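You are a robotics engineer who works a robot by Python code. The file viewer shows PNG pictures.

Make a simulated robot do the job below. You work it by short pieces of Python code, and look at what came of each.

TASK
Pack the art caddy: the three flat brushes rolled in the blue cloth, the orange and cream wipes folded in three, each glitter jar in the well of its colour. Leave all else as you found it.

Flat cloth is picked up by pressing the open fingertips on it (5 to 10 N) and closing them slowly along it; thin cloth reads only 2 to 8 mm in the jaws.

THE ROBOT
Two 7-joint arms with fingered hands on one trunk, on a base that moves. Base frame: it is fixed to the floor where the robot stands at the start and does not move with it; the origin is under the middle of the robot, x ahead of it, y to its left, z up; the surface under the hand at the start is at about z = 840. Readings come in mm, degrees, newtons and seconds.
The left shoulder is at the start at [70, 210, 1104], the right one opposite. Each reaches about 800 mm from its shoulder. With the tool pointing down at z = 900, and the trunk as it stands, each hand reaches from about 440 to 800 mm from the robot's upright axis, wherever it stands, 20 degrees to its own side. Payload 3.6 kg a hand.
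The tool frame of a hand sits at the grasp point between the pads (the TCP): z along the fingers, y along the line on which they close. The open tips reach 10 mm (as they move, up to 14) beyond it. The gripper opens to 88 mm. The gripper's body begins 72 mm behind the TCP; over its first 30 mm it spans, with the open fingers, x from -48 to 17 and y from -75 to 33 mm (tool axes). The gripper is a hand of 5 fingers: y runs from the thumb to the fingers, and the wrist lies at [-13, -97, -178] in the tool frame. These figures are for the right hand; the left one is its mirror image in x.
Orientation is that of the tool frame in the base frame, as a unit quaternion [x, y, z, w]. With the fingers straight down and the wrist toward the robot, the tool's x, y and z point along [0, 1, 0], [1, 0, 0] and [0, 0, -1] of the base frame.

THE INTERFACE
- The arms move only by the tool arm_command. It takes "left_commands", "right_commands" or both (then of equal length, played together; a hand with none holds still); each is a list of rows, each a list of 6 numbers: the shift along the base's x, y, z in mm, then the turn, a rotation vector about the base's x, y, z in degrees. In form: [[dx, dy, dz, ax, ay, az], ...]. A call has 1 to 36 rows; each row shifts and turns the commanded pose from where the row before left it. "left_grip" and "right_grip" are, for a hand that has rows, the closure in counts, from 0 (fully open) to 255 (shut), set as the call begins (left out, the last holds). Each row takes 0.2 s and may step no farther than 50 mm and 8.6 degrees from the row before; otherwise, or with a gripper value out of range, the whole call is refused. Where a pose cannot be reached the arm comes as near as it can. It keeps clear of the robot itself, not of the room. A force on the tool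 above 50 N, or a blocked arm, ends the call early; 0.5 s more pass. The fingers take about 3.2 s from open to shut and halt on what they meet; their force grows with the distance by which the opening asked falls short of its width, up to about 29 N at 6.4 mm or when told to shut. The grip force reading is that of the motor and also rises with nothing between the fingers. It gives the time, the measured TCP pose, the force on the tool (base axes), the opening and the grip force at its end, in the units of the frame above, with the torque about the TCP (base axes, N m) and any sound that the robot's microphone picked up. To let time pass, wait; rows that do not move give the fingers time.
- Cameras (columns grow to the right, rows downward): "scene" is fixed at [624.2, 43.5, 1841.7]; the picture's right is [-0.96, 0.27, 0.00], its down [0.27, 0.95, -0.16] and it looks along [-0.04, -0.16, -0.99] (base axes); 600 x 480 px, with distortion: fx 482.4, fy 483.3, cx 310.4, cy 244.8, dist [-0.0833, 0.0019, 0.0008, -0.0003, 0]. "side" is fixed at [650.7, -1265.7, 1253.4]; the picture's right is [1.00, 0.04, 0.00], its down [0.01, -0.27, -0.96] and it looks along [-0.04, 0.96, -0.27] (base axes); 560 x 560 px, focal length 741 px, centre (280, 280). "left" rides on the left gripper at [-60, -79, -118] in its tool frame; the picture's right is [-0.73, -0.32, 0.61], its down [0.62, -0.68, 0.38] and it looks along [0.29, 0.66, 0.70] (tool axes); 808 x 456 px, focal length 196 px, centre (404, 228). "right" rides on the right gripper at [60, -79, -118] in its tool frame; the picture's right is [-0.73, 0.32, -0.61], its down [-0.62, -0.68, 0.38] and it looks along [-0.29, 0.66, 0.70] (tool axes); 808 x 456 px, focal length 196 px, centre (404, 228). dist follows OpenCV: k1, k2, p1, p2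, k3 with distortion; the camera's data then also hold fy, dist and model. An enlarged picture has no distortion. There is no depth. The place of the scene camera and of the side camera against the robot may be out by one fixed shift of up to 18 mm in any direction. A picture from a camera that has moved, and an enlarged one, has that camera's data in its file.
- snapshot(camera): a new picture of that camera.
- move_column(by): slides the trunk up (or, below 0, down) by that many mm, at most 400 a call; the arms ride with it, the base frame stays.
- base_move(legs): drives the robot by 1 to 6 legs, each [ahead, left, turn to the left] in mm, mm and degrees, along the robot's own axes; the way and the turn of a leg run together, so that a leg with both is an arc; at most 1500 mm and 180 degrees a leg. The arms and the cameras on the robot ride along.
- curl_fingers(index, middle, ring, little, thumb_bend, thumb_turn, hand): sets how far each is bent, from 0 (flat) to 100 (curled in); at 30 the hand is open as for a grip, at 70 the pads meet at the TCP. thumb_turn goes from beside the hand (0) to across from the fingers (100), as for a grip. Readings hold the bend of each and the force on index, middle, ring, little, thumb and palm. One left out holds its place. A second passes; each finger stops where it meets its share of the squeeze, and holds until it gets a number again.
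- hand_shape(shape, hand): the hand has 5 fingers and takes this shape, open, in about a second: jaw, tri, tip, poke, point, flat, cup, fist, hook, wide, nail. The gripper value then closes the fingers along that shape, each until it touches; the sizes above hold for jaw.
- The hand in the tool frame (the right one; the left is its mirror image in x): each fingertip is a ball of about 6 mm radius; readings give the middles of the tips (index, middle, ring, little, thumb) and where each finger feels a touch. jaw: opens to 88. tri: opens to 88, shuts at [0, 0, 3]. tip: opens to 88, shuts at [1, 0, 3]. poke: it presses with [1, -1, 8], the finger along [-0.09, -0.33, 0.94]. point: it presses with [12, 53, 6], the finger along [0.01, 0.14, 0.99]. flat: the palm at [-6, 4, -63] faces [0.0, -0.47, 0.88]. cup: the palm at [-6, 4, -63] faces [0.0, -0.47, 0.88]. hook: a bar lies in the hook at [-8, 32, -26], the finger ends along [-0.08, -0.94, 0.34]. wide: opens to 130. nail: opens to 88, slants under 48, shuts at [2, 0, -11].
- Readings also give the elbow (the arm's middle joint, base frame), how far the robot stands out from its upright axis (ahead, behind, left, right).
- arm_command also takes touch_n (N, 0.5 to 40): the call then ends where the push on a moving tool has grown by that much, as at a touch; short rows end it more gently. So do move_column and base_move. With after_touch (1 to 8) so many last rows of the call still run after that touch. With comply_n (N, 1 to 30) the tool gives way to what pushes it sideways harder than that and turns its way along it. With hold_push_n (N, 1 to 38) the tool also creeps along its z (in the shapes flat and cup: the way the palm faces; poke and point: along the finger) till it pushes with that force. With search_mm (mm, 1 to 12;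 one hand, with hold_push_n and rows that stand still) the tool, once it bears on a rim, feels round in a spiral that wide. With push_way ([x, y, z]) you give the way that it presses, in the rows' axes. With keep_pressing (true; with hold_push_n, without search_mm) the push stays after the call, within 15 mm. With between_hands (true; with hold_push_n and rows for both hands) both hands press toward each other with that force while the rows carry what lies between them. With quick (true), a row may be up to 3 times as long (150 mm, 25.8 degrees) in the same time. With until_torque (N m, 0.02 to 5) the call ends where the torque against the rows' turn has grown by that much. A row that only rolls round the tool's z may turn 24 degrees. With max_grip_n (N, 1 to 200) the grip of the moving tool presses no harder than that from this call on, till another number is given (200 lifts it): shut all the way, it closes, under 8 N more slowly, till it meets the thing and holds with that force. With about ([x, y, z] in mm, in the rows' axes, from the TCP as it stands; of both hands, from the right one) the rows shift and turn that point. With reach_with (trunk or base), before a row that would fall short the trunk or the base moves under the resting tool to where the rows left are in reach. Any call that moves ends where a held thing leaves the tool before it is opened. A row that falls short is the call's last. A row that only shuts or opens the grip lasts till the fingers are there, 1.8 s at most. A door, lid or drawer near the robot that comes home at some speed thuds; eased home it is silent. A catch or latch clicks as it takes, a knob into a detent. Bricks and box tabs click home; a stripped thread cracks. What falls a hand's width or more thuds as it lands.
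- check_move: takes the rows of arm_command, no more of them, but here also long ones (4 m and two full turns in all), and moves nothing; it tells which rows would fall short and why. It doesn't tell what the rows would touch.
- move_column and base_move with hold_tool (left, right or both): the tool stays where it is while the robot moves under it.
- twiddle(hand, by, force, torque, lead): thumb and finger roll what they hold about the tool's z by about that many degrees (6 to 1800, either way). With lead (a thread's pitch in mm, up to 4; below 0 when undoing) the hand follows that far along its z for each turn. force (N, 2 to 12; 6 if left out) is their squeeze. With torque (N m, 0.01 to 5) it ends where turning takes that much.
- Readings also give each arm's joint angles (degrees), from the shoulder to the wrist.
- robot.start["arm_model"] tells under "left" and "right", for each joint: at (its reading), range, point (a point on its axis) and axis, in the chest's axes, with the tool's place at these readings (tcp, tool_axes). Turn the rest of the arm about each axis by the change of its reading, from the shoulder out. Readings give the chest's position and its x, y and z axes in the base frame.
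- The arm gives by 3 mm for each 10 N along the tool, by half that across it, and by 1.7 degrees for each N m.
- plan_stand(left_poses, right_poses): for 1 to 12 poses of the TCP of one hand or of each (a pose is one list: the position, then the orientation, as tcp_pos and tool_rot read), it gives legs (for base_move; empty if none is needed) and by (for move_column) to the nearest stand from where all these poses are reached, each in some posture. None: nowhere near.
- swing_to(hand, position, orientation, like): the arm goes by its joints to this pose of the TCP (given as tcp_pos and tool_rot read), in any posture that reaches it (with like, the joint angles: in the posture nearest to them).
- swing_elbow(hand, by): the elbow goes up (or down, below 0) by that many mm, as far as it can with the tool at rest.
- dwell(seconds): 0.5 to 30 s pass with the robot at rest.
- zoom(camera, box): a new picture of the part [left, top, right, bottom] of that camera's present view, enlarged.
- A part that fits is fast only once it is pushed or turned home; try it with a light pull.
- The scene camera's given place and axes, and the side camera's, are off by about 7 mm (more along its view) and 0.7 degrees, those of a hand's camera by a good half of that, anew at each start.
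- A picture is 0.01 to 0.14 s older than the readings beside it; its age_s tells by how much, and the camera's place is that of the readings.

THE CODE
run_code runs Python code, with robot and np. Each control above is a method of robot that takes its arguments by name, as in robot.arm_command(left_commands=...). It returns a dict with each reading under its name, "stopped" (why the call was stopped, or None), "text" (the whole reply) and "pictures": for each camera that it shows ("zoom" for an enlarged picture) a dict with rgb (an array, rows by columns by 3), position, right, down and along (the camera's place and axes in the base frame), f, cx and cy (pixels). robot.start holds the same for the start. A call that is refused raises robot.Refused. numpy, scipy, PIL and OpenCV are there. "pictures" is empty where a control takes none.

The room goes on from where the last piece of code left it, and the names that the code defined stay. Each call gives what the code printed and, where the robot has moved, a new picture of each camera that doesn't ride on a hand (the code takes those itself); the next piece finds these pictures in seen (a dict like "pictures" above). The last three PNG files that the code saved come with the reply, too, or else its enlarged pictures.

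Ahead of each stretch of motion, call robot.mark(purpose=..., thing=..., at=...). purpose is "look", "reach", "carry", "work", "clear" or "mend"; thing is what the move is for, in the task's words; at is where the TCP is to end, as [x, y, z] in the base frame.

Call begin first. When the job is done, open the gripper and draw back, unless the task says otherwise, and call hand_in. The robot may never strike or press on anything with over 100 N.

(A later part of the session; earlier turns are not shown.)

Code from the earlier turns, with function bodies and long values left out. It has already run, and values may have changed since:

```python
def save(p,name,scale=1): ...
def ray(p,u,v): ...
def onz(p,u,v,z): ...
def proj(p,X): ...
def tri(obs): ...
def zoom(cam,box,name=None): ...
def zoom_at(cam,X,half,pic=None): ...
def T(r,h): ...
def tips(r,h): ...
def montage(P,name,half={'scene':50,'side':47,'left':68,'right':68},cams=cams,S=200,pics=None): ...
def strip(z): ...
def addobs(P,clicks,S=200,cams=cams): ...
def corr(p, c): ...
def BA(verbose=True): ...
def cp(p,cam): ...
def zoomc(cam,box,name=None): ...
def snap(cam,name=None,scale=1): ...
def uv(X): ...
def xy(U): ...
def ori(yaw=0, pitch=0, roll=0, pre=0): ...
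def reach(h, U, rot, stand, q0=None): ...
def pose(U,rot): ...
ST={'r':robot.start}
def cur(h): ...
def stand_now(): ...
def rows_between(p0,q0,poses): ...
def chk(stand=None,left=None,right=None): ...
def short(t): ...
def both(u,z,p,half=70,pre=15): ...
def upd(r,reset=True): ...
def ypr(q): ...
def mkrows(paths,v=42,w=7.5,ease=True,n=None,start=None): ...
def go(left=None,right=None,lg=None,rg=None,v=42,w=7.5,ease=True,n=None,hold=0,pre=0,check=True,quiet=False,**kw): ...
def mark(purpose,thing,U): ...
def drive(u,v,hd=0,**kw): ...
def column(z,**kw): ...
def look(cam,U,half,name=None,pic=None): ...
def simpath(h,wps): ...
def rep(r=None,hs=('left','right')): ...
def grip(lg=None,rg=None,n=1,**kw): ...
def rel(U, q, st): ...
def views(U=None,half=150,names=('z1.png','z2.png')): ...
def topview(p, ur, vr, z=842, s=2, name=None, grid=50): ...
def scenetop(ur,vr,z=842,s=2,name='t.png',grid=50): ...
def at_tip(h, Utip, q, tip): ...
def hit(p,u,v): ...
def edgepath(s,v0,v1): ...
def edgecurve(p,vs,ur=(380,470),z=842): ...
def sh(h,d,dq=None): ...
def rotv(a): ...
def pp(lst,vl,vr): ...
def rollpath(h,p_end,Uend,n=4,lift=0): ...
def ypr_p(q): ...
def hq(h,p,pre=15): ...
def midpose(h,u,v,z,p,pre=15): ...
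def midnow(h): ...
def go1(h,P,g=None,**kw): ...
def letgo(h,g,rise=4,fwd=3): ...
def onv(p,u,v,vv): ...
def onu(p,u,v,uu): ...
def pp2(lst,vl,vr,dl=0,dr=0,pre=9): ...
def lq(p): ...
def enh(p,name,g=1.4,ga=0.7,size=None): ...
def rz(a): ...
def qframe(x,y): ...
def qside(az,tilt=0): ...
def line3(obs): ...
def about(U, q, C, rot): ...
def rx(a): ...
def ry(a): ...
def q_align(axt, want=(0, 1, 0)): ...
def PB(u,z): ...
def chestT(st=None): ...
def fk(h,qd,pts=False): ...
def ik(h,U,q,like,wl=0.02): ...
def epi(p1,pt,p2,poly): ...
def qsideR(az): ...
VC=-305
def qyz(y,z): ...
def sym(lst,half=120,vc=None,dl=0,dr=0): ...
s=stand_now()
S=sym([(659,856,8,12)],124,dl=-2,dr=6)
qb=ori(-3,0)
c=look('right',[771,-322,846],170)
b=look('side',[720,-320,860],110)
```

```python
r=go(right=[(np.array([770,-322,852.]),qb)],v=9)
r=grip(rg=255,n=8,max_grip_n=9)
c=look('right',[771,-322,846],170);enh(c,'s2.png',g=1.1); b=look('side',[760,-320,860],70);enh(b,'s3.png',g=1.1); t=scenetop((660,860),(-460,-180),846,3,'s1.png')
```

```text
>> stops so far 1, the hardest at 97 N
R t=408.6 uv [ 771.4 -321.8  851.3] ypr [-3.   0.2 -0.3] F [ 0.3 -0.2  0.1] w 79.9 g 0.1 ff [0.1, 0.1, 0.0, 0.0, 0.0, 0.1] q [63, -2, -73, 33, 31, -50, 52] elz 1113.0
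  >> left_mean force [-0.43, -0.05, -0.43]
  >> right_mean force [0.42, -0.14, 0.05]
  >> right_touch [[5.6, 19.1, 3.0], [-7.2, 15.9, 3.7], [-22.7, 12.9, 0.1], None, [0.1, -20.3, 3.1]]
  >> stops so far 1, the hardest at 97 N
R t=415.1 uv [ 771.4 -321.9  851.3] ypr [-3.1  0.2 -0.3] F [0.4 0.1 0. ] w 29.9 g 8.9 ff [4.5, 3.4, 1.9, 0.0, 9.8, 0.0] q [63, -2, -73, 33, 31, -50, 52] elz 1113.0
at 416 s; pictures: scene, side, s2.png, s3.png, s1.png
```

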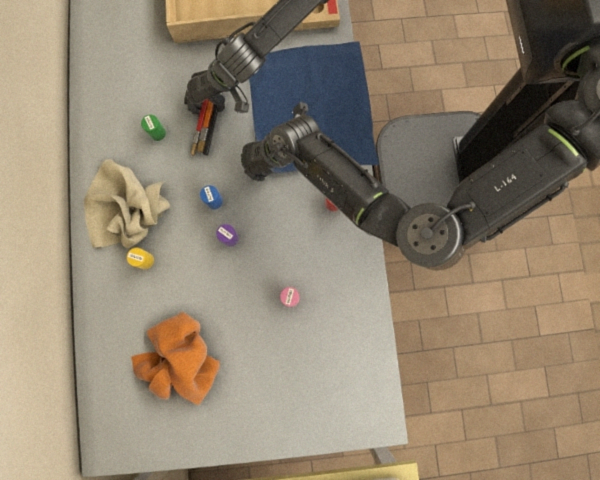

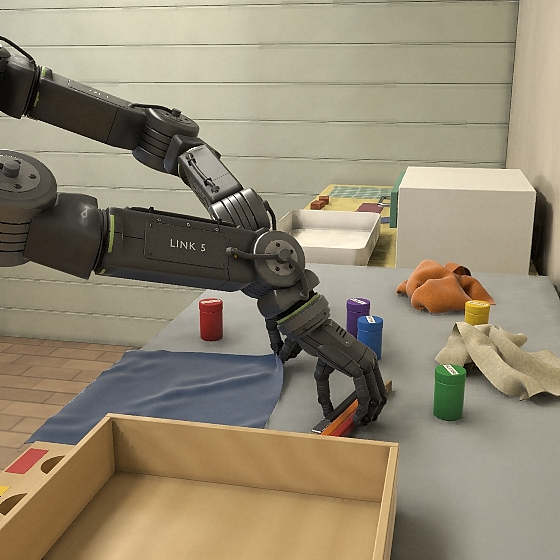

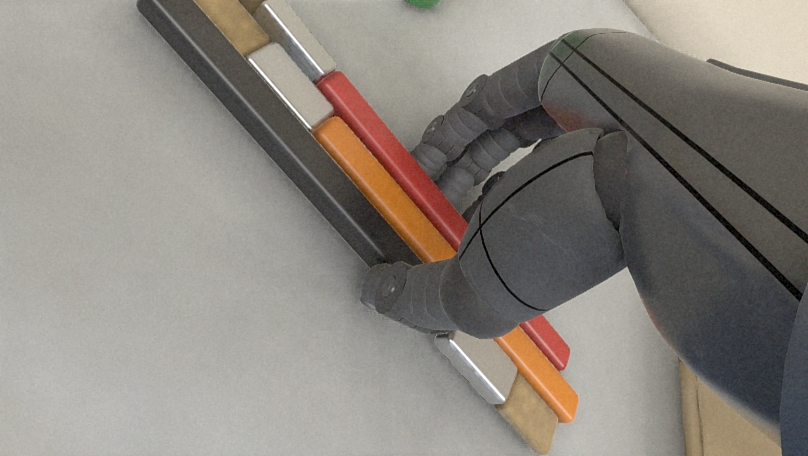

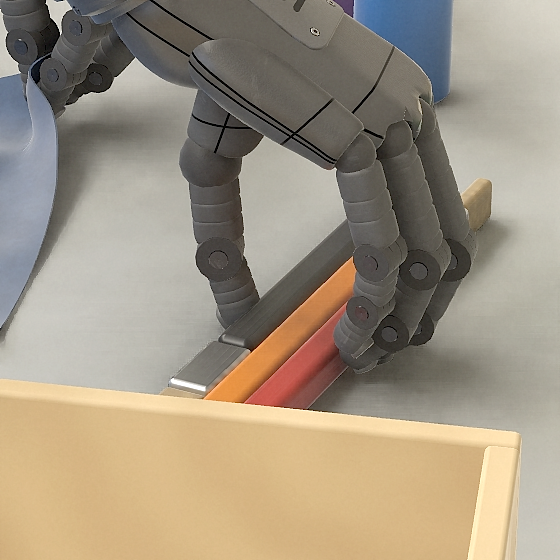

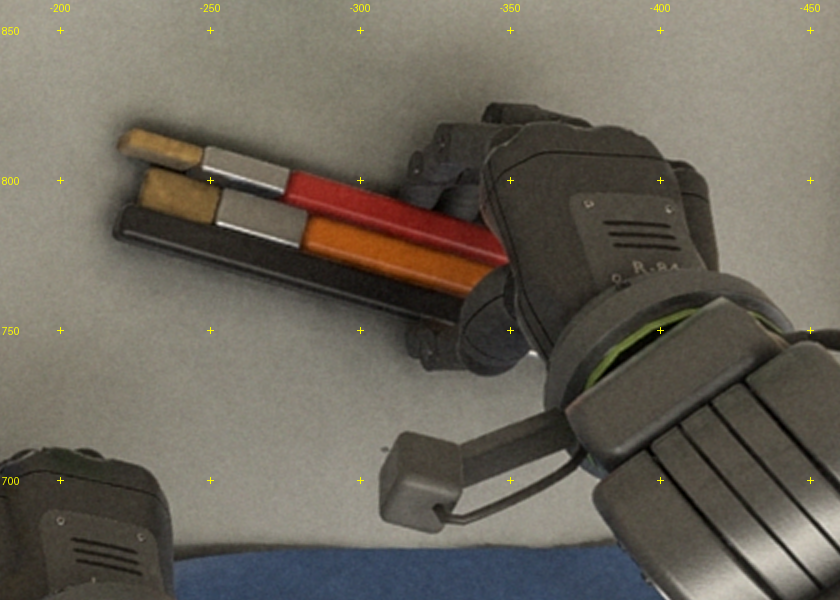

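```python
qp=ori(11,0)
mark('carry','three flat brushes onto the blue cloth',[594,-319,853])
r=go(right=[(np.array([765,-324,878.]),qb),(np.array([690,-328,886.]),ori(6,0)),(np.array([604,-321,878.]),qp),(np.array([594,-319,860.]),qp)],v=22,w=4)
t=scenetop((500,760),(-480,-140),856,2.5,'s1.png'); b=look('side',[600,-320,860],90);enh(b,'s3.png',g=1.1)
```

```text
>> right_touch [[6.0, 19.4, 2.9], [-8.1, 16.5, 3.4], [-22.5, 13.2, -0.3], None, [-0.2, -19.9, 2.6]]
  >> stops so far 1, the hardest at 97 N
R t=420.5 uv [ 595.1 -319.5  859. ] ypr [10.8  0.2 -0.1] F [ 0.7 -0.1 -0.4] w 29.6 g 9.2 ff [4.5, 3.1, 2.1, 0.0, 9.7, 0.0] q [51, 25, -79, 98, 21, -70, 66] elz 1067.0
at 422 s; pictures: scene, side, s1.png, s3.png
```

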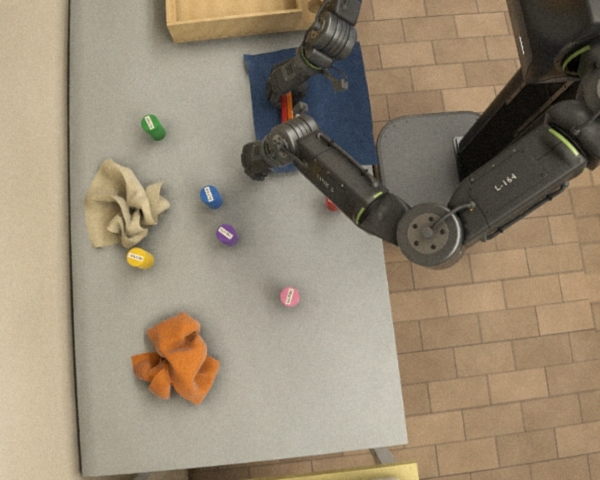

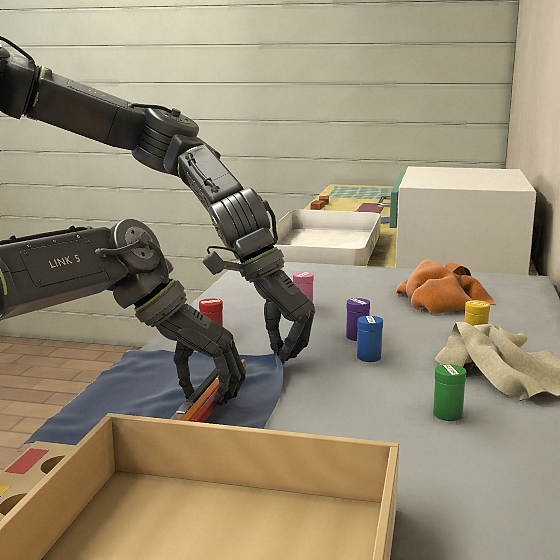

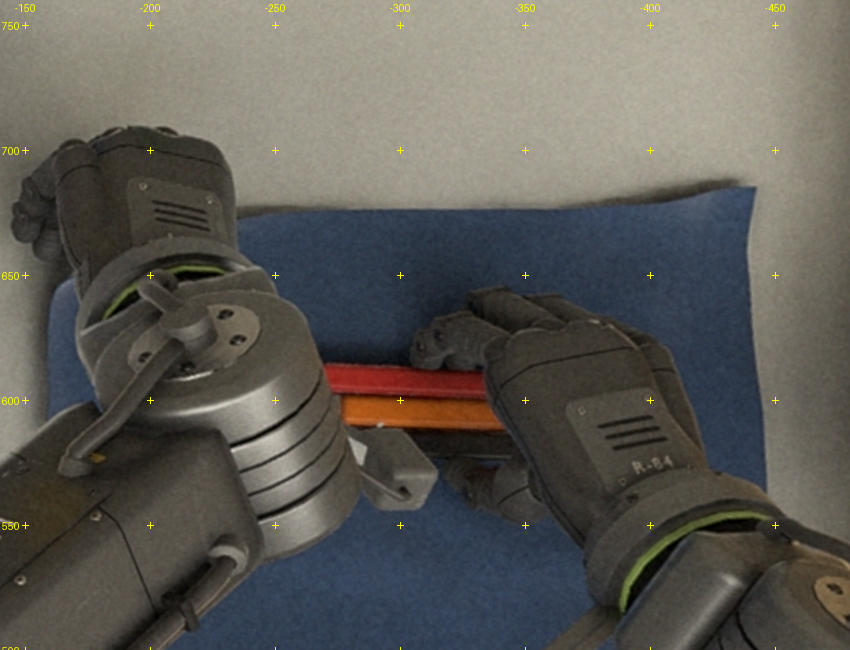

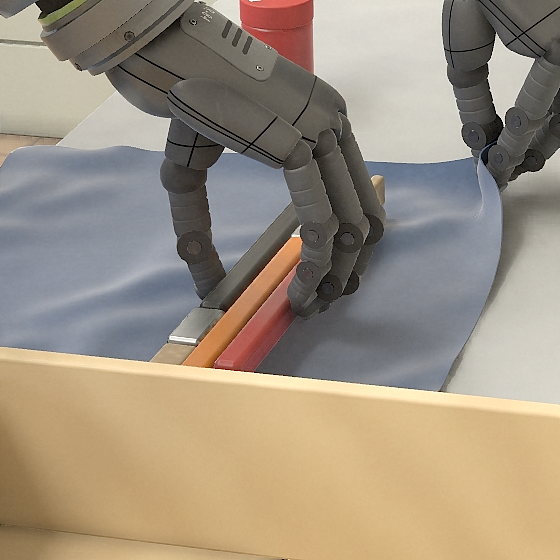

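```python
qp=ori(13,0)
r=go(right=[(np.array([595,-319,849.]),qp)],v=3,ease=False,touch_n=4)
print(cur('right')[0])
mark('work','blue cloth: slide it to overhang the table edge',cur('right')[0]+[-13,0,0])
r=go(right=[sh('right',[-13,0,-0.3])],left=[sh('left',[-13,0,0])],v=4,hold=1)
t=scenetop((380,760),(-480,-140),843,2.2,'s1.png'); b=look('side',[530,-320,860],110);enh(b,'s3.png',g=1.1)
```

```text
STOPPED: stopped in row 4 (right hand): the force on the tool changed by as much as was asked; the commanded pose now lies on the row's line, as far along as the tool got
  >> right_touch [[5.7, 18.6, 3.1], [-9.0, 16.1, 2.5], [-22.1, 12.5, -0.3], None, [0.0, -19.9, 1.5]]
  >> stops so far 1, the hardest at 97 N
R t=425.4 uv [ 595.4 -318.8  851.4] ypr [12.8  0.4 -0.1] F [ 0.5 -0.   0.1] w 30.9 g 8.9 ff [5.6, 3.6, 0.9, 0.0, 10.0, 0.0] q [50, 26, -80, 97, 21, -68, 64] elz 1065.0
[ 595.4 -318.8  851.4]
  >> right_touch [[6.9, 19.6, 4.1], [-8.7, 16.3, 3.2], [-22.1, 12.7, 0.1], None, [-0.5, -20.1, 2.8]]
  >> stops so far 1, the hardest at 97 N
L t=427.1 uv [ 645.  -181.1  858.6] ypr [-12.    8.1   0.1] F [-0.  -0.5 -0.2] w 0.0 g 12.7 ff [0.1, 0.1, 0.0, 0.0, 0.0, 0.1] q [66, 35, -91, 88, 46, -56, 54] elz 1134.0
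R t=427.1 uv [ 583.4 -319.2  851.3] ypr [12.8  0.4 -0.1] F [ 1.6 -0.2  1.5] w 30.3 g 9.3 ff [5.1, 4.0, 1.1, 0.0, 9.4, 0.0] q [50, 26, -80, 100, 20, -69, 65] elz 1062.0
at 428 s; pictures: scene, side, s1.png, s3.png
```

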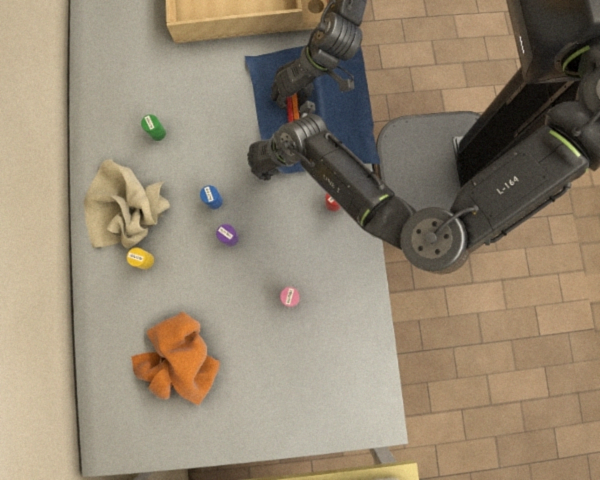

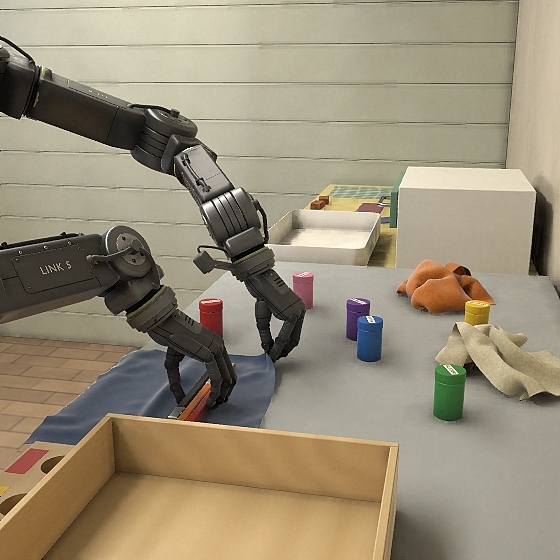

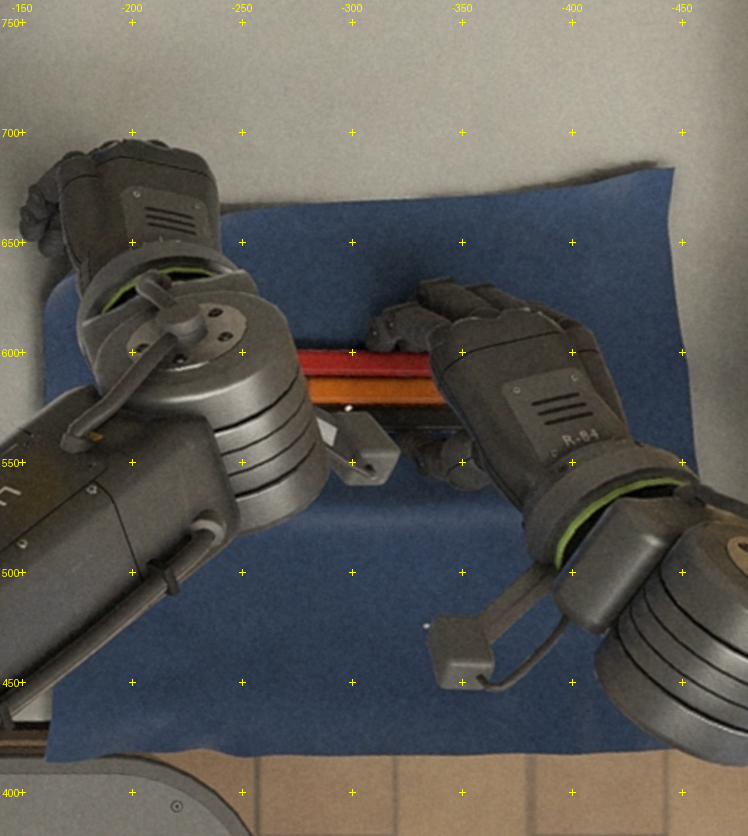

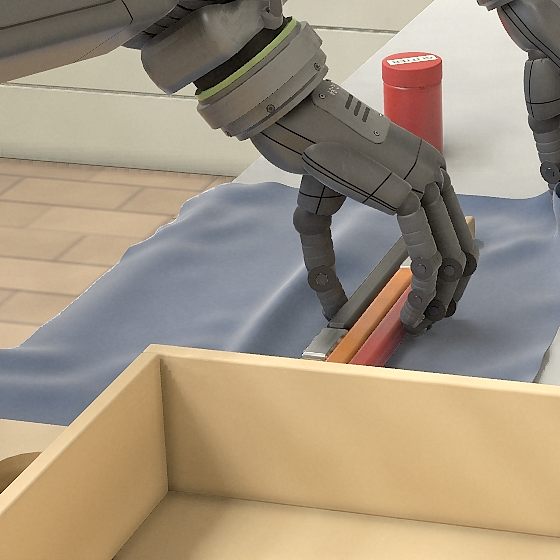

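```python
mark('clear','three flat brushes',[600,-340,900])
r=go(right=[sh('right',[0,0,2.2])],n=1,quiet=True)
r=grip(rg=140,n=2)
mark('reach','blue cloth: far edge',[690,-395,905])
Lp=[(np.array([643,-181,862.]),ori(-12,6)),(np.array([630,-183,880.]),ori(-12,2)),(np.array([606,-185,890.]),ori(-12,-6))]
Rp=[(np.array([583,-321,885.]),qp),(np.array([625,-365,915.]),ori(11,5)),(np.array([675,-400,915.]),ori(10,15))]
r=go(left=Lp,right=Rp,v=20,w=5,hold=2)
t=scenetop((380,760),(-480,-140),850,2.2,'s1.png'); b=look('side',[630,-320,860],90);enh(b,'s3.png',g=1.1); c=snap('right');enh(c,'s2.png',g=1.1)
```

```text
>> left_mean force [0.07, -0.13, -0.11]
  >> right_mean force [0.78, -0.3, -0.46]
  >> stops so far 1, the hardest at 97 N
R t=430.2 uv [ 582.4 -318.8  852.6] ypr [12.8  0.4 -0.1] F [ 0.8  0.  -0.5] w 39.4 g 0.0 ff [0.0, 0.0, 0.0, 0.1, 0.0, 0.0] q [50, 26, -80, 100, 20, -70, 65] elz 1062.0
  >> left_mean force [0.44, -0.25, -0.58]
  >> right_mean force [0.1, 0.23, 0.02]
  >> stops so far 1, the hardest at 97 N
L t=432.8 uv [ 607.  -185.2  889.9] ypr [-12.3  -6.   -0.1] F [ 0.2 -0.3 -0.9] w 0.0 g 13.9 ff [0.0, 0.1, 0.0, 0.0, 0.0, 0.0] q [60, 44, -89, 109, 22, -59, 71] elz 1127.0
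R t=432.8 uv [ 674.9 -399.9  915.1] ypr [ 9.7 14.5  0.2] F [-0.3  0.5  0.4] w 39.4 g 0.1 ff [0.0, 0.1, 0.0, 0.0, 0.1, 0.0] q [65, 27, -75, 79, 53, -71, 42] elz 1133.0
at 433 s; pictures: scene, side, s1.png, s3.png, s2.png
```

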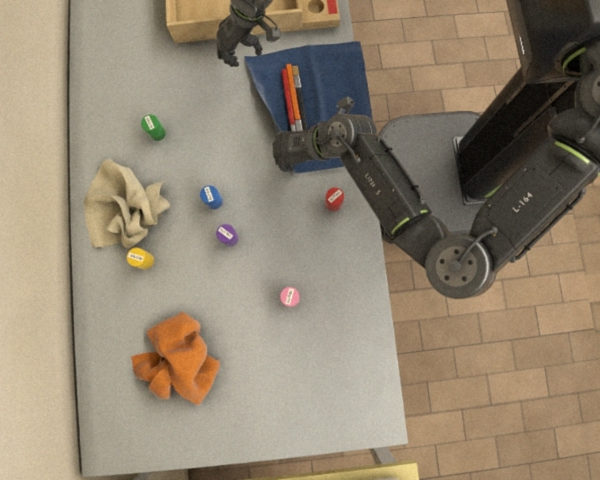

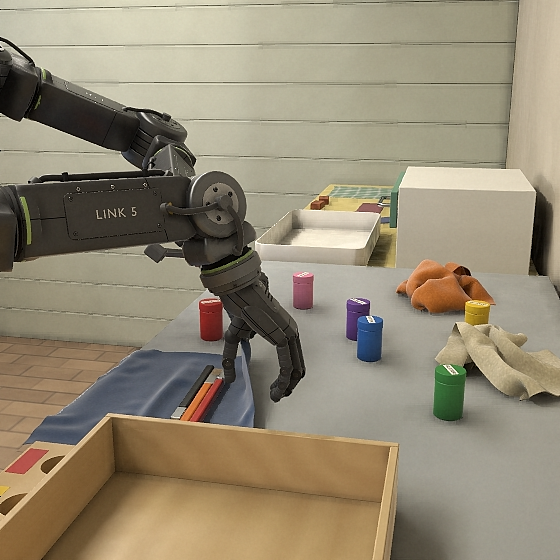

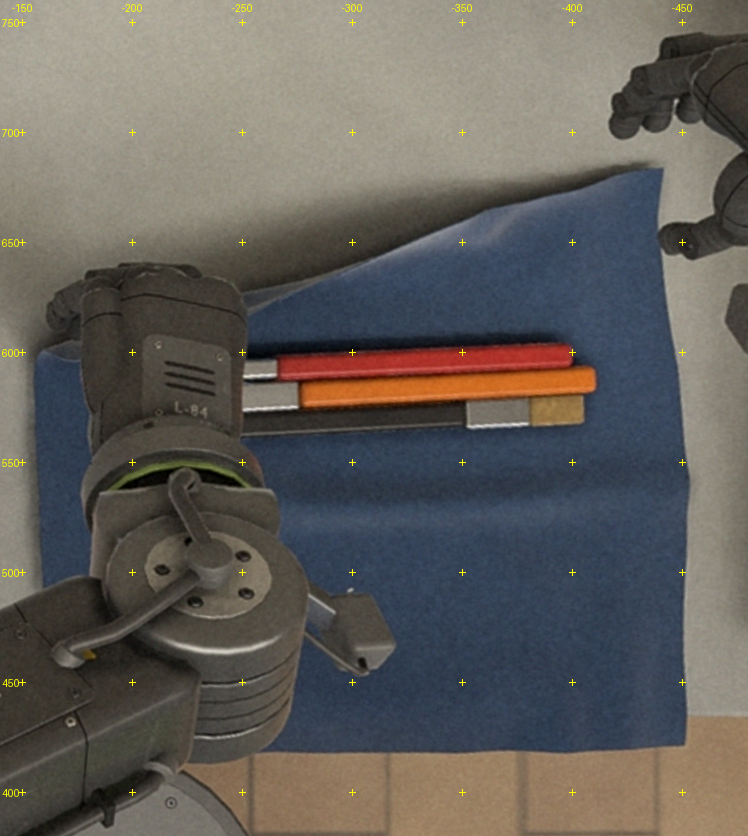

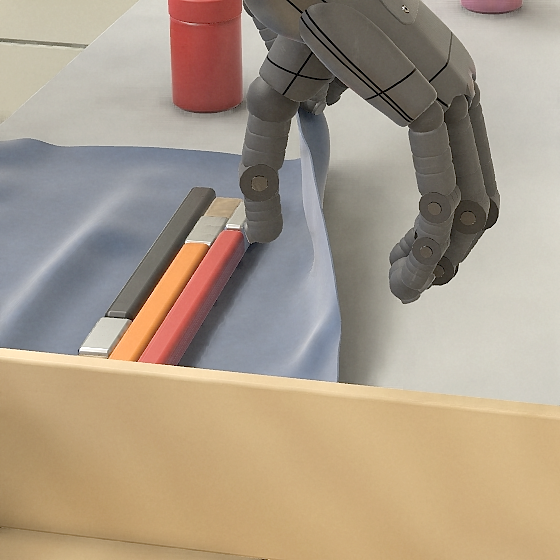

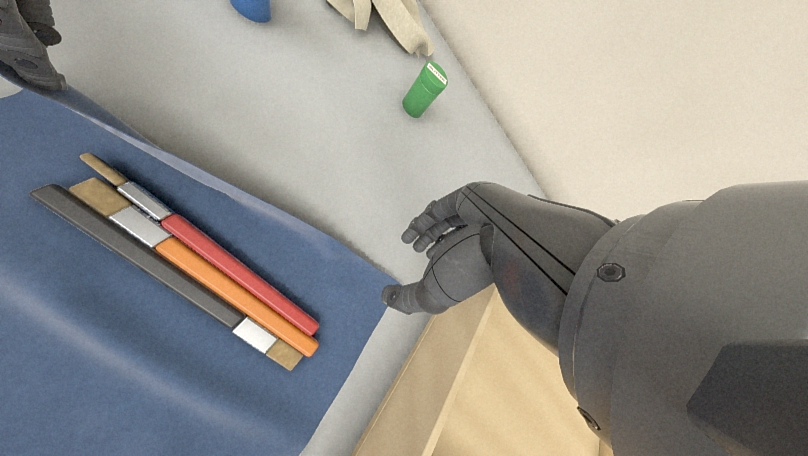

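```python
def rect2px(p,ur,vr,z,s,x,y): return tuple(proj(p,xy([ur[1]-y/s,vr[1]-x/s,z])))
edge=[(66,86),(150,143),(230,187),(295,215),(340,243),(385,270),(399,282)]
for x,y in [(250,306),(300,285),(350,268),(420,237),(485,210),(560,192),(610,177),(655,169)]:
    e=epi(t,rect2px(t,(380,760),(-480,-140),850,2.2,x,y),c,edge); print(round(e[0],1),e[1],e[2])
l=look('left',[660,-350,850],150);enh(l,'s1.png',g=1.1); c2=zoomc('right',[180,150,440,330]);enh(c2,'s2.png',g=1.1)
```

```text
0.0 [ 620.3 -239.   885.2] [154.  145.2]
0.2 [ 629.5 -264.1  877.9] [210. 176.]
0.2 [ 636.9 -285.7  878.9] [246.2 194. ]
0.1 [ 651.  -317.9  876.3] [297.2 216.4]
0.1 [ 663.8 -354.5  861.4] [337.8 241.6]
0.4 [ 672.3 -388.5  861.3] [369.2 260.6]
0.0 [ 679.  -412.7  858.1] [387.8 272.4]
1.9 [ 681.5 -430.6  858.9] [399. 282.]
at 433 s; pictures: s1.png, s2.png
```

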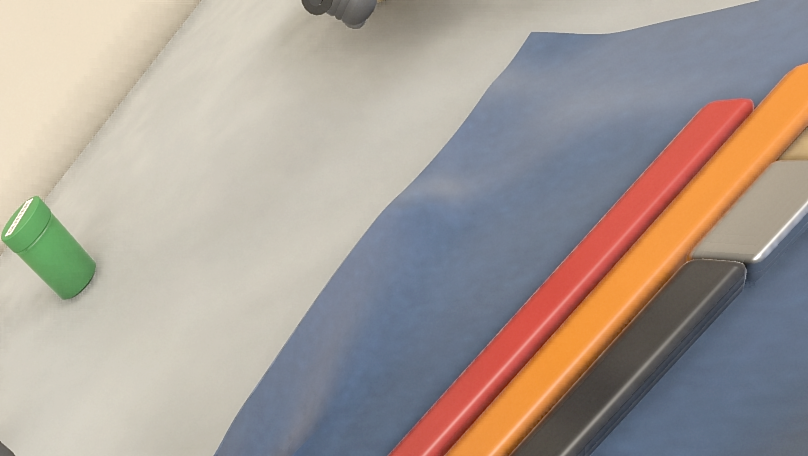

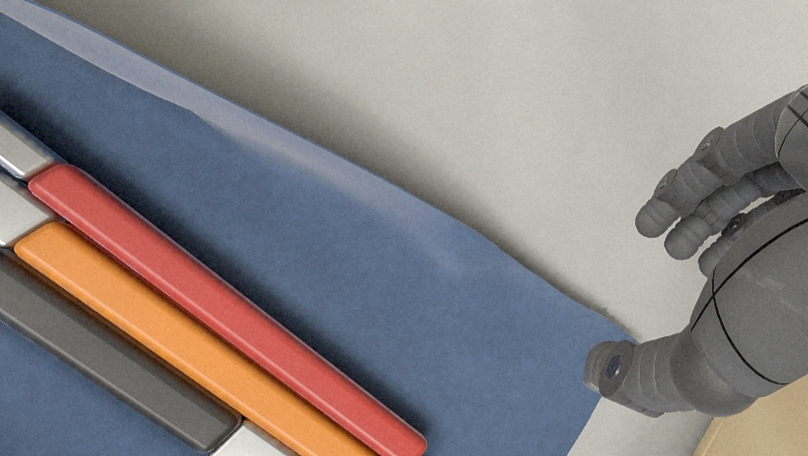

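```python
X,e=tri([(t,*rect2px(t,(380,760),(-480,-140),850,2.2,663,168)),(l,531,32)]);print('corner',uv(X),e)
edge=[(298,115),(310,165),(324,228),(330,262),(333,300),(340,328),(338,380)]
for x,y in [(250,306),(300,285),(350,268),(420,237),(485,210)]:
    e=epi(t,rect2px(t,(380,760),(-480,-140),850,2.2,x,y),b,edge); print(round(e[0],1),e[1],e[2])
edge=[(531,32),(490,85),(440,150),(388,208),(330,275),(270,360),(215,455)]
for x,y in [(350,268),(420,237),(485,210),(560,192),(610,177)]:
    e=epi(t,rect2px(t,(380,760),(-480,-140),850,2.2,x,y),l,edge); print('L',round(e[0],1),e[1],e[2])
for pt in [(324,228),(333,300),(340,328),(338,380)]:
    e=epi(b,pt,l,edge); print('SL',round(e[0],1),e[1],e[2])
```

```text
corner [ 683.6 -442.7  848.7] [0.4191852717199875, 0.4191852717199424]
0.1 [ 620.3 -241.2  880. ] [308.8 160. ]
0.1 [ 629.6 -264.8  876.4] [315.6 190.2]
0.0 [ 637.2 -286.4  877.5] [319.8 209.1]
0.0 [ 651.6 -323.4  865.2] [331.2 277.2]
0.2 [ 664.9 -364.5  842.5] [338. 380.]
L 0.2 [ 637.1 -285.5  879.9] [294. 326.]
L 0.2 [ 651.3 -320.4  870.9] [347.4 254.9]
L 0.2 [ 664.  -355.   860.2] [398.4 196.4]
L 0.0 [ 672.5 -392.6  853.8] [457.5 127.2]
L 0.1 [ 679.7 -417.5  849.5] [490.  85.]
SL 0.1 [ 643.4 -302.6  876.7] [321.  287.8]
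SL 0.1 [ 657.8 -344.6  865.7] [388. 208.]
SL 0.1 [ 663.8 -357.1  860.4] [403.6 190.6]
SL 0.1 [ 670.9 -387.3  854.6] [450. 137.]
at 433 s; pictures: none, as the robot has not moved
```

```python
q=ori(15,28,5); hy=rz(15).apply([1,0,0])
F=np.array([661.5,-380,847.8]); tp=[-2,18,3]
G=at_tip('right',F,q,tp); print(G[0])
path=[at_tip('right',F+34*hy+[0,0,20],q,tp),at_tip('right',F+24*hy+[0,0,1],q,tp),G]
print(short(chk(right=path)))
mark('reach','blue cloth: far edge',G[0])
r=go(right=path,rg=185,v=13,w=4,hold=1)
print(np.round(uv(tips(ST['r'],'right')),1))
l=look('left',F,70);enh(l,'s1.png',g=1.1); c=look('right',F,110);enh(c,'s2.png',g=1.1)
```

```text
[ 647.1 -382.1  859. ]
every row is in reach
  >> stops so far 1, the hardest at 97 N
R t=435.0 uv [ 648.  -382.4  858.7] ypr [14.5 27.9  4.9] F [0.1 0.6 0.8] w 25.2 g 0.0 ff [0.1, 0.0, 0.0, 0.0, 0.0, 0.1] q [62, 19, -74, 64, 62, -73, 30] elz 1110.0
[[ 660.9 -373.7  847.5]
 [ 663.  -387.1  847.2]
 [ 669.5 -401.5  847.6]
 [ 678.6 -412.6  854.7]
 [ 630.3 -387.   865.9]]
at 435 s; pictures: scene, side, s1.png, s2.png
```

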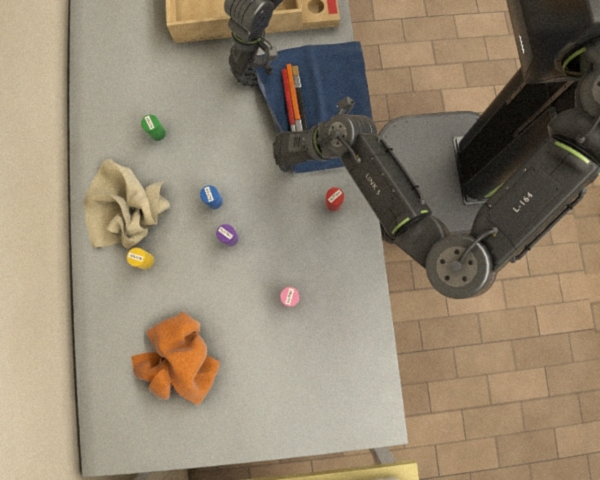

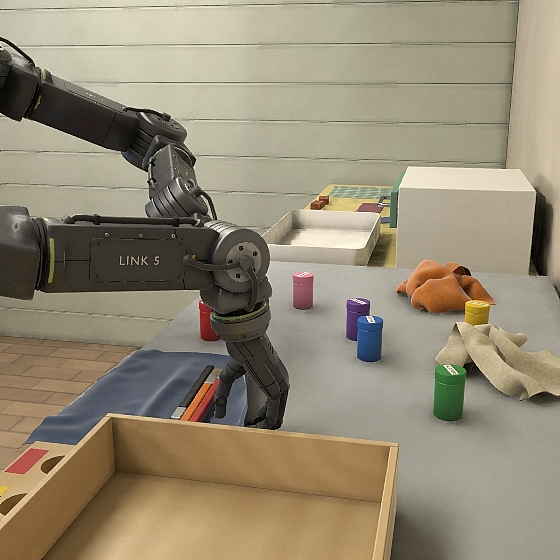

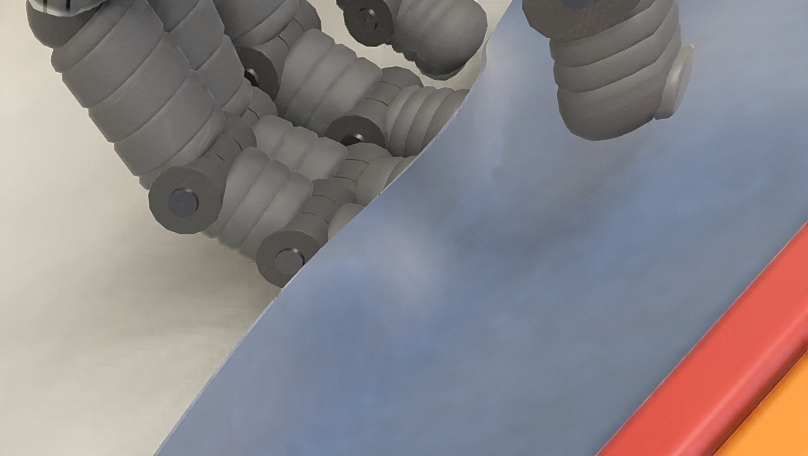

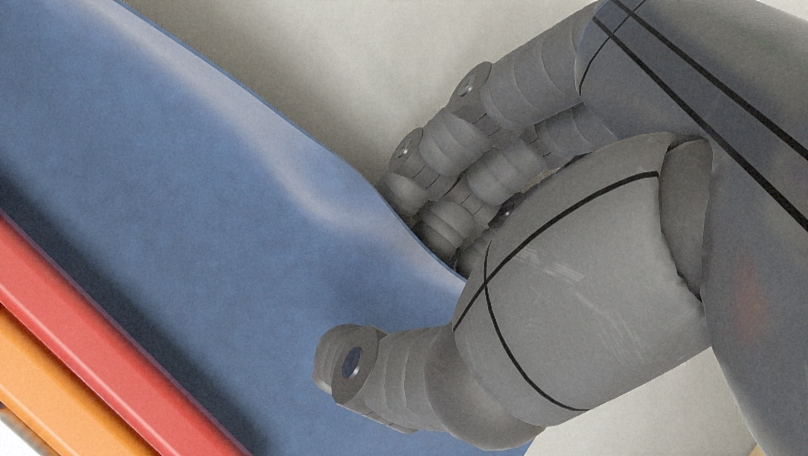

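```python
q2=ori(15,5,3)
G=at_tip('right',[661,-380,847.8],q2,tp);print(G[0])
r=go(right=[G],v=10,w=5)
print(np.round(uv(tips(ST['r'],'right')),1))
r=grip(rg=255,n=7,max_grip_n=7)
l=look('left',F,70);enh(l,'s1.png',g=1.1); c=look('right',F,110);enh(c,'s2.png',g=1.1)
```

```text
[ 643.5 -382.8  852.5]
  >> stops so far 1, the hardest at 97 N
R t=436.8 uv [ 643.6 -382.4  852.8] ypr [14.7  4.7  3.1] F [ 0.9  0.3 -0.2] w 25.2 g 0.1 ff [0.0, 0.0, 0.0, 0.1, 0.0, 0.0] q [55, 31, -77, 88, 39, -57, 49] elz 1090.0
[[ 659.6 -372.9  848.1]
 [ 662.  -386.2  847.7]
 [ 668.2 -400.7  849.7]
 [ 674.2 -412.3  858.9]
 [ 624.6 -387.4  852.3]]
  >> left_mean force [0.44, -0.15, -0.79]
  >> right_mean force [0.75, 0.04, 0.18]
  >> stops so far 1, the hardest at 97 N
R t=439.7 uv [ 643.6 -382.7  852.8] ypr [14.7  4.7  3.1] F [ 0.4 -0.   0.4] w 0.0 g 6.8 ff [0.0, 0.1, 0.0, 0.0, 0.0, 0.1] q [55, 32, -77, 88, 39, -57, 49] elz 1090.0
at 440 s; pictures: scene, side, s1.png, s2.png
```

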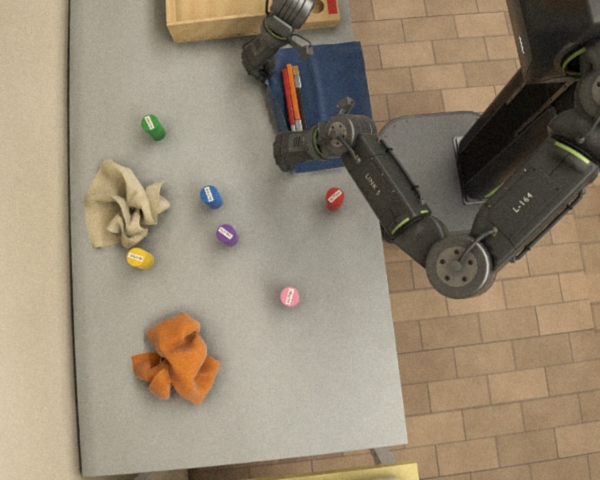

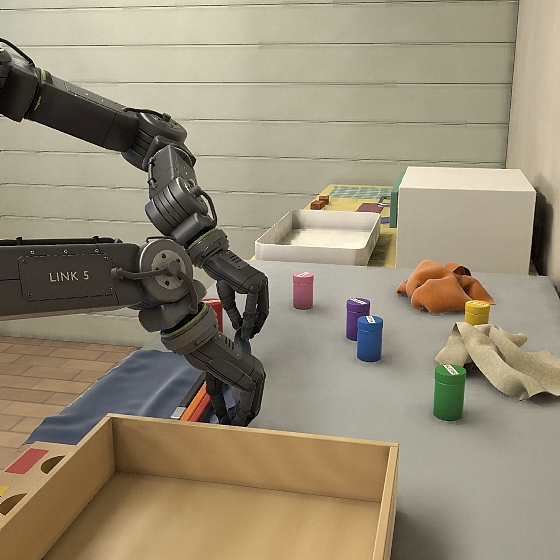

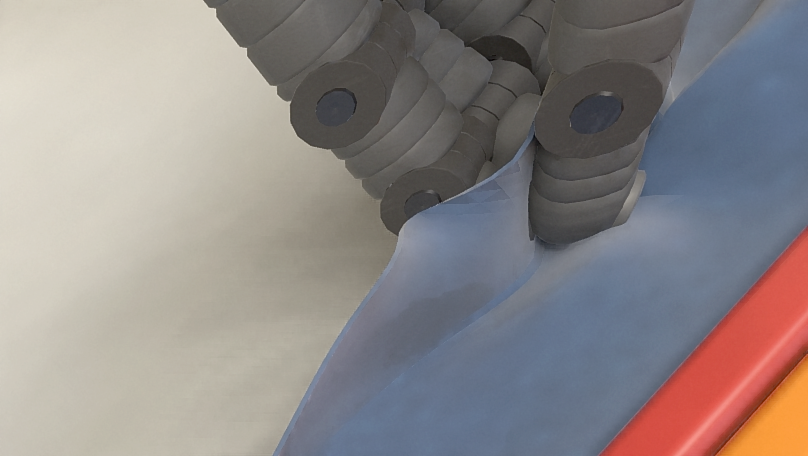

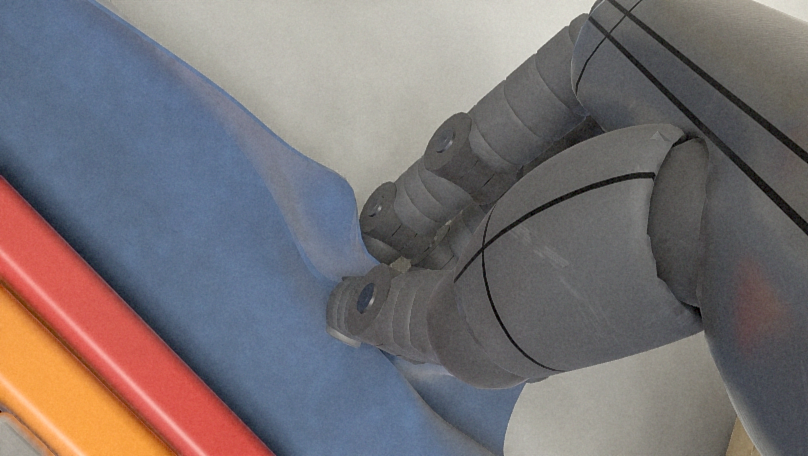

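```python
mark('work','blue cloth: fold the far flap over the brushes',[560,-386,866])
Rp=[(np.array([632,-384,880.]),ori(12,2)),(np.array([606,-386,894.]),ori(12,-8)),(np.array([580,-386,885.]),ori(12,-22)),(np.array([561,-386,868.]),ori(12,-34))]
Lp=[(np.array([605,-184,890.]),ori(-12,-6)),(np.array([600,-183,891.]),ori(-12,-9)),(np.array([578,-183,883.]),ori(-12,-22)),(np.array([560,-183,866.]),ori(-12,-34))]
r=go(left=Lp,right=Rp,lg=255,rg=255,max_grip_n=12,v=12,w=5,hold=2)
t=scenetop((380,760),(-480,-140),850,2.2,'s1.png'); b=look('side',[590,-340,860],90);enh(b,'s3.png',g=1.1); c=snap('right');enh(c,'s2.png',g=1.1)
```

```text
>> left_mean force [0.06, 0.41, -0.38]
  >> right_mean force [0.52, -0.85, -0.49]
  >> stops so far 1, the hardest at 97 N
L t=443.5 uv [ 561.  -183.2  865.3] ypr [-11.9 -33.7   0. ] F [-0.2  0.5 -0.9] w 0.0 g 12.2 ff [0.0, 0.0, 0.0, 0.1, 0.1, 0.1] q [38, 48, -88, 115, -36, -58, 99] elz 1068.0
R t=443.5 uv [ 560.9 -385.7  867.4] ypr [ 11.2 -34.1   0.5] F [ 0.8 -1.3 -0.9] w 0.0 g 11.6 ff [0.0, 0.1, 0.0, 0.0, 0.1, 0.1] q [29, 43, -77, 114, -36, -57, 90] elz 1034.0
at 443 s; pictures: scene, side, s1.png, s3.png, s2.png
```

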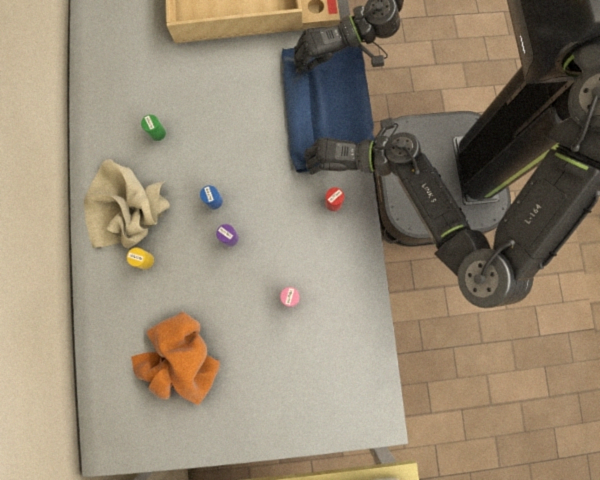

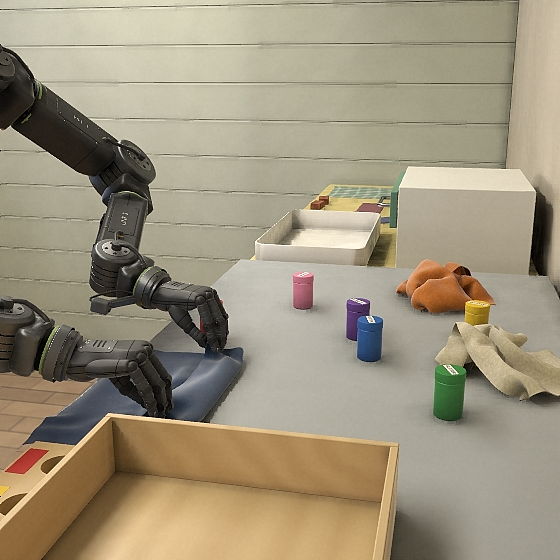

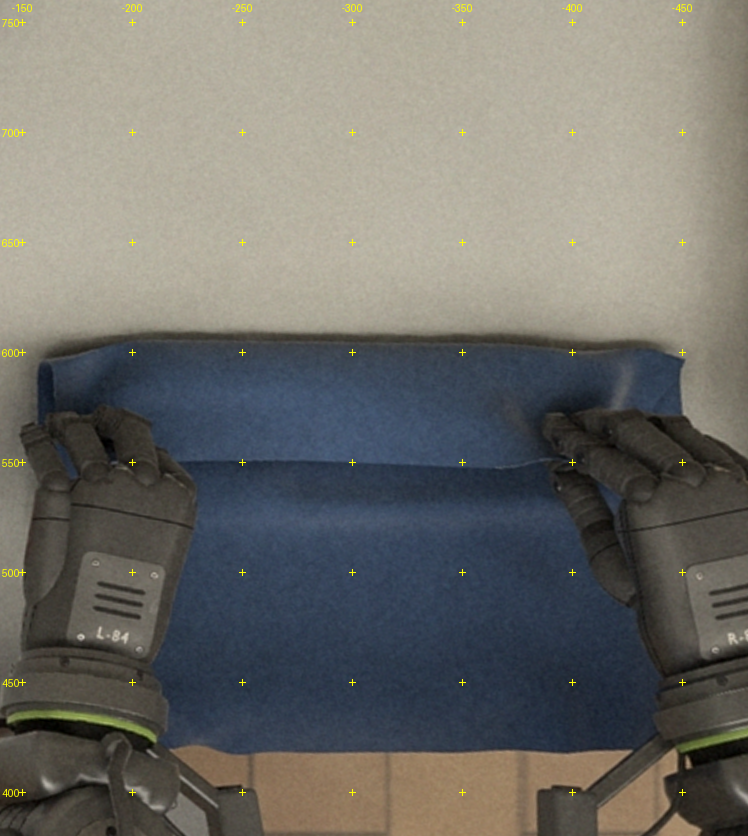

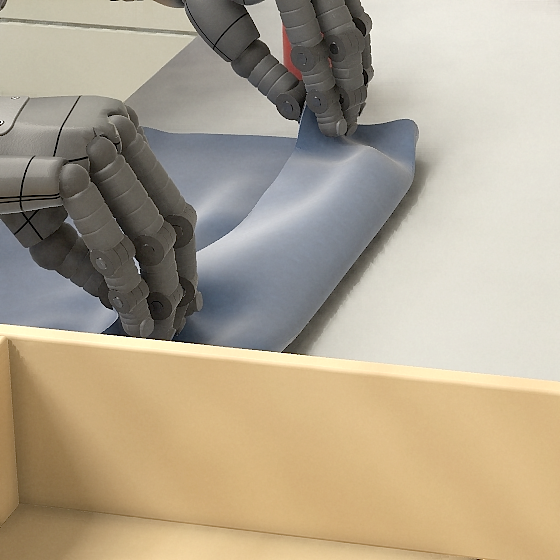

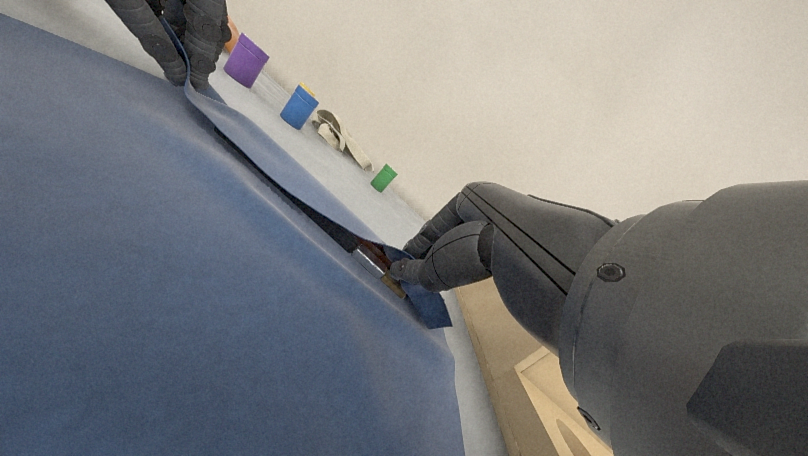

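```python
mark('clear','blue cloth: flap',[535,-400,880])
r=go(left=[sh('left',[-2,0,-2])],right=[sh('right',[-2,0,-1])],lg=200,rg=200,n=1,hold=2,quiet=True)
r=go(left=[(np.array([536,-187,868.]),ori(-12,-36)),(np.array([535,-203,880.]),ori(-11,-34))],right=[(np.array([537,-389,869.]),ori(12,-36)),(np.array([535,-405,880.]),ori(11,-34))],v=12,quiet=True)
mark('reach','blue cloth: near edge',[470,-405,855])
s=stand_now(); drive(20,s[1],s[2])
t=scenetop((380,760),(-480,-140),850,2.2,'s1.png'); b=look('side',[560,-340,860],100);enh(b,'s3.png',g=1.1); c=snap('right');enh(c,'s2.png',g=1.1)
print(np.round(uv(tips(ST['r'],'right')),1))
```

```text
stand [  20.7 -298.5   -0.1 1245.3]
  >> stops so far 1, the hardest at 97 N
L t=448.1 uv [ 472.4 -202.8  879.3] ypr [-11.1 -33.9   0.1] F [-0.1  0.5 -0.8] w 19.7 g 0.1 ff [0.0, 0.0, 0.0, 0.0, 0.1, 0.0] q [37, 47, -89, 120, -36, -66, 96] elz 1060.0
R t=448.1 uv [ 471.3 -404.8  880.2] ypr [ 10.7 -34.2   0.4] F [ 0.2 -0.3 -1.1] w 19.0 g 0.0 ff [0.0, 0.0, 0.0, 0.0, 0.1, 0.1] q [27, 48, -78, 121, -38, -60, 91] elz 1046.0
[[ 485.6 -397.5  885.6]
 [ 486.9 -411.1  886.3]
 [ 488.6 -425.2  889.1]
 [ 486.9 -438.6  898. ]
 [ 459.1 -406.8  869.3]]
at 448 s; pictures: scene, side, s1.png, s3.png, s2.png
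```

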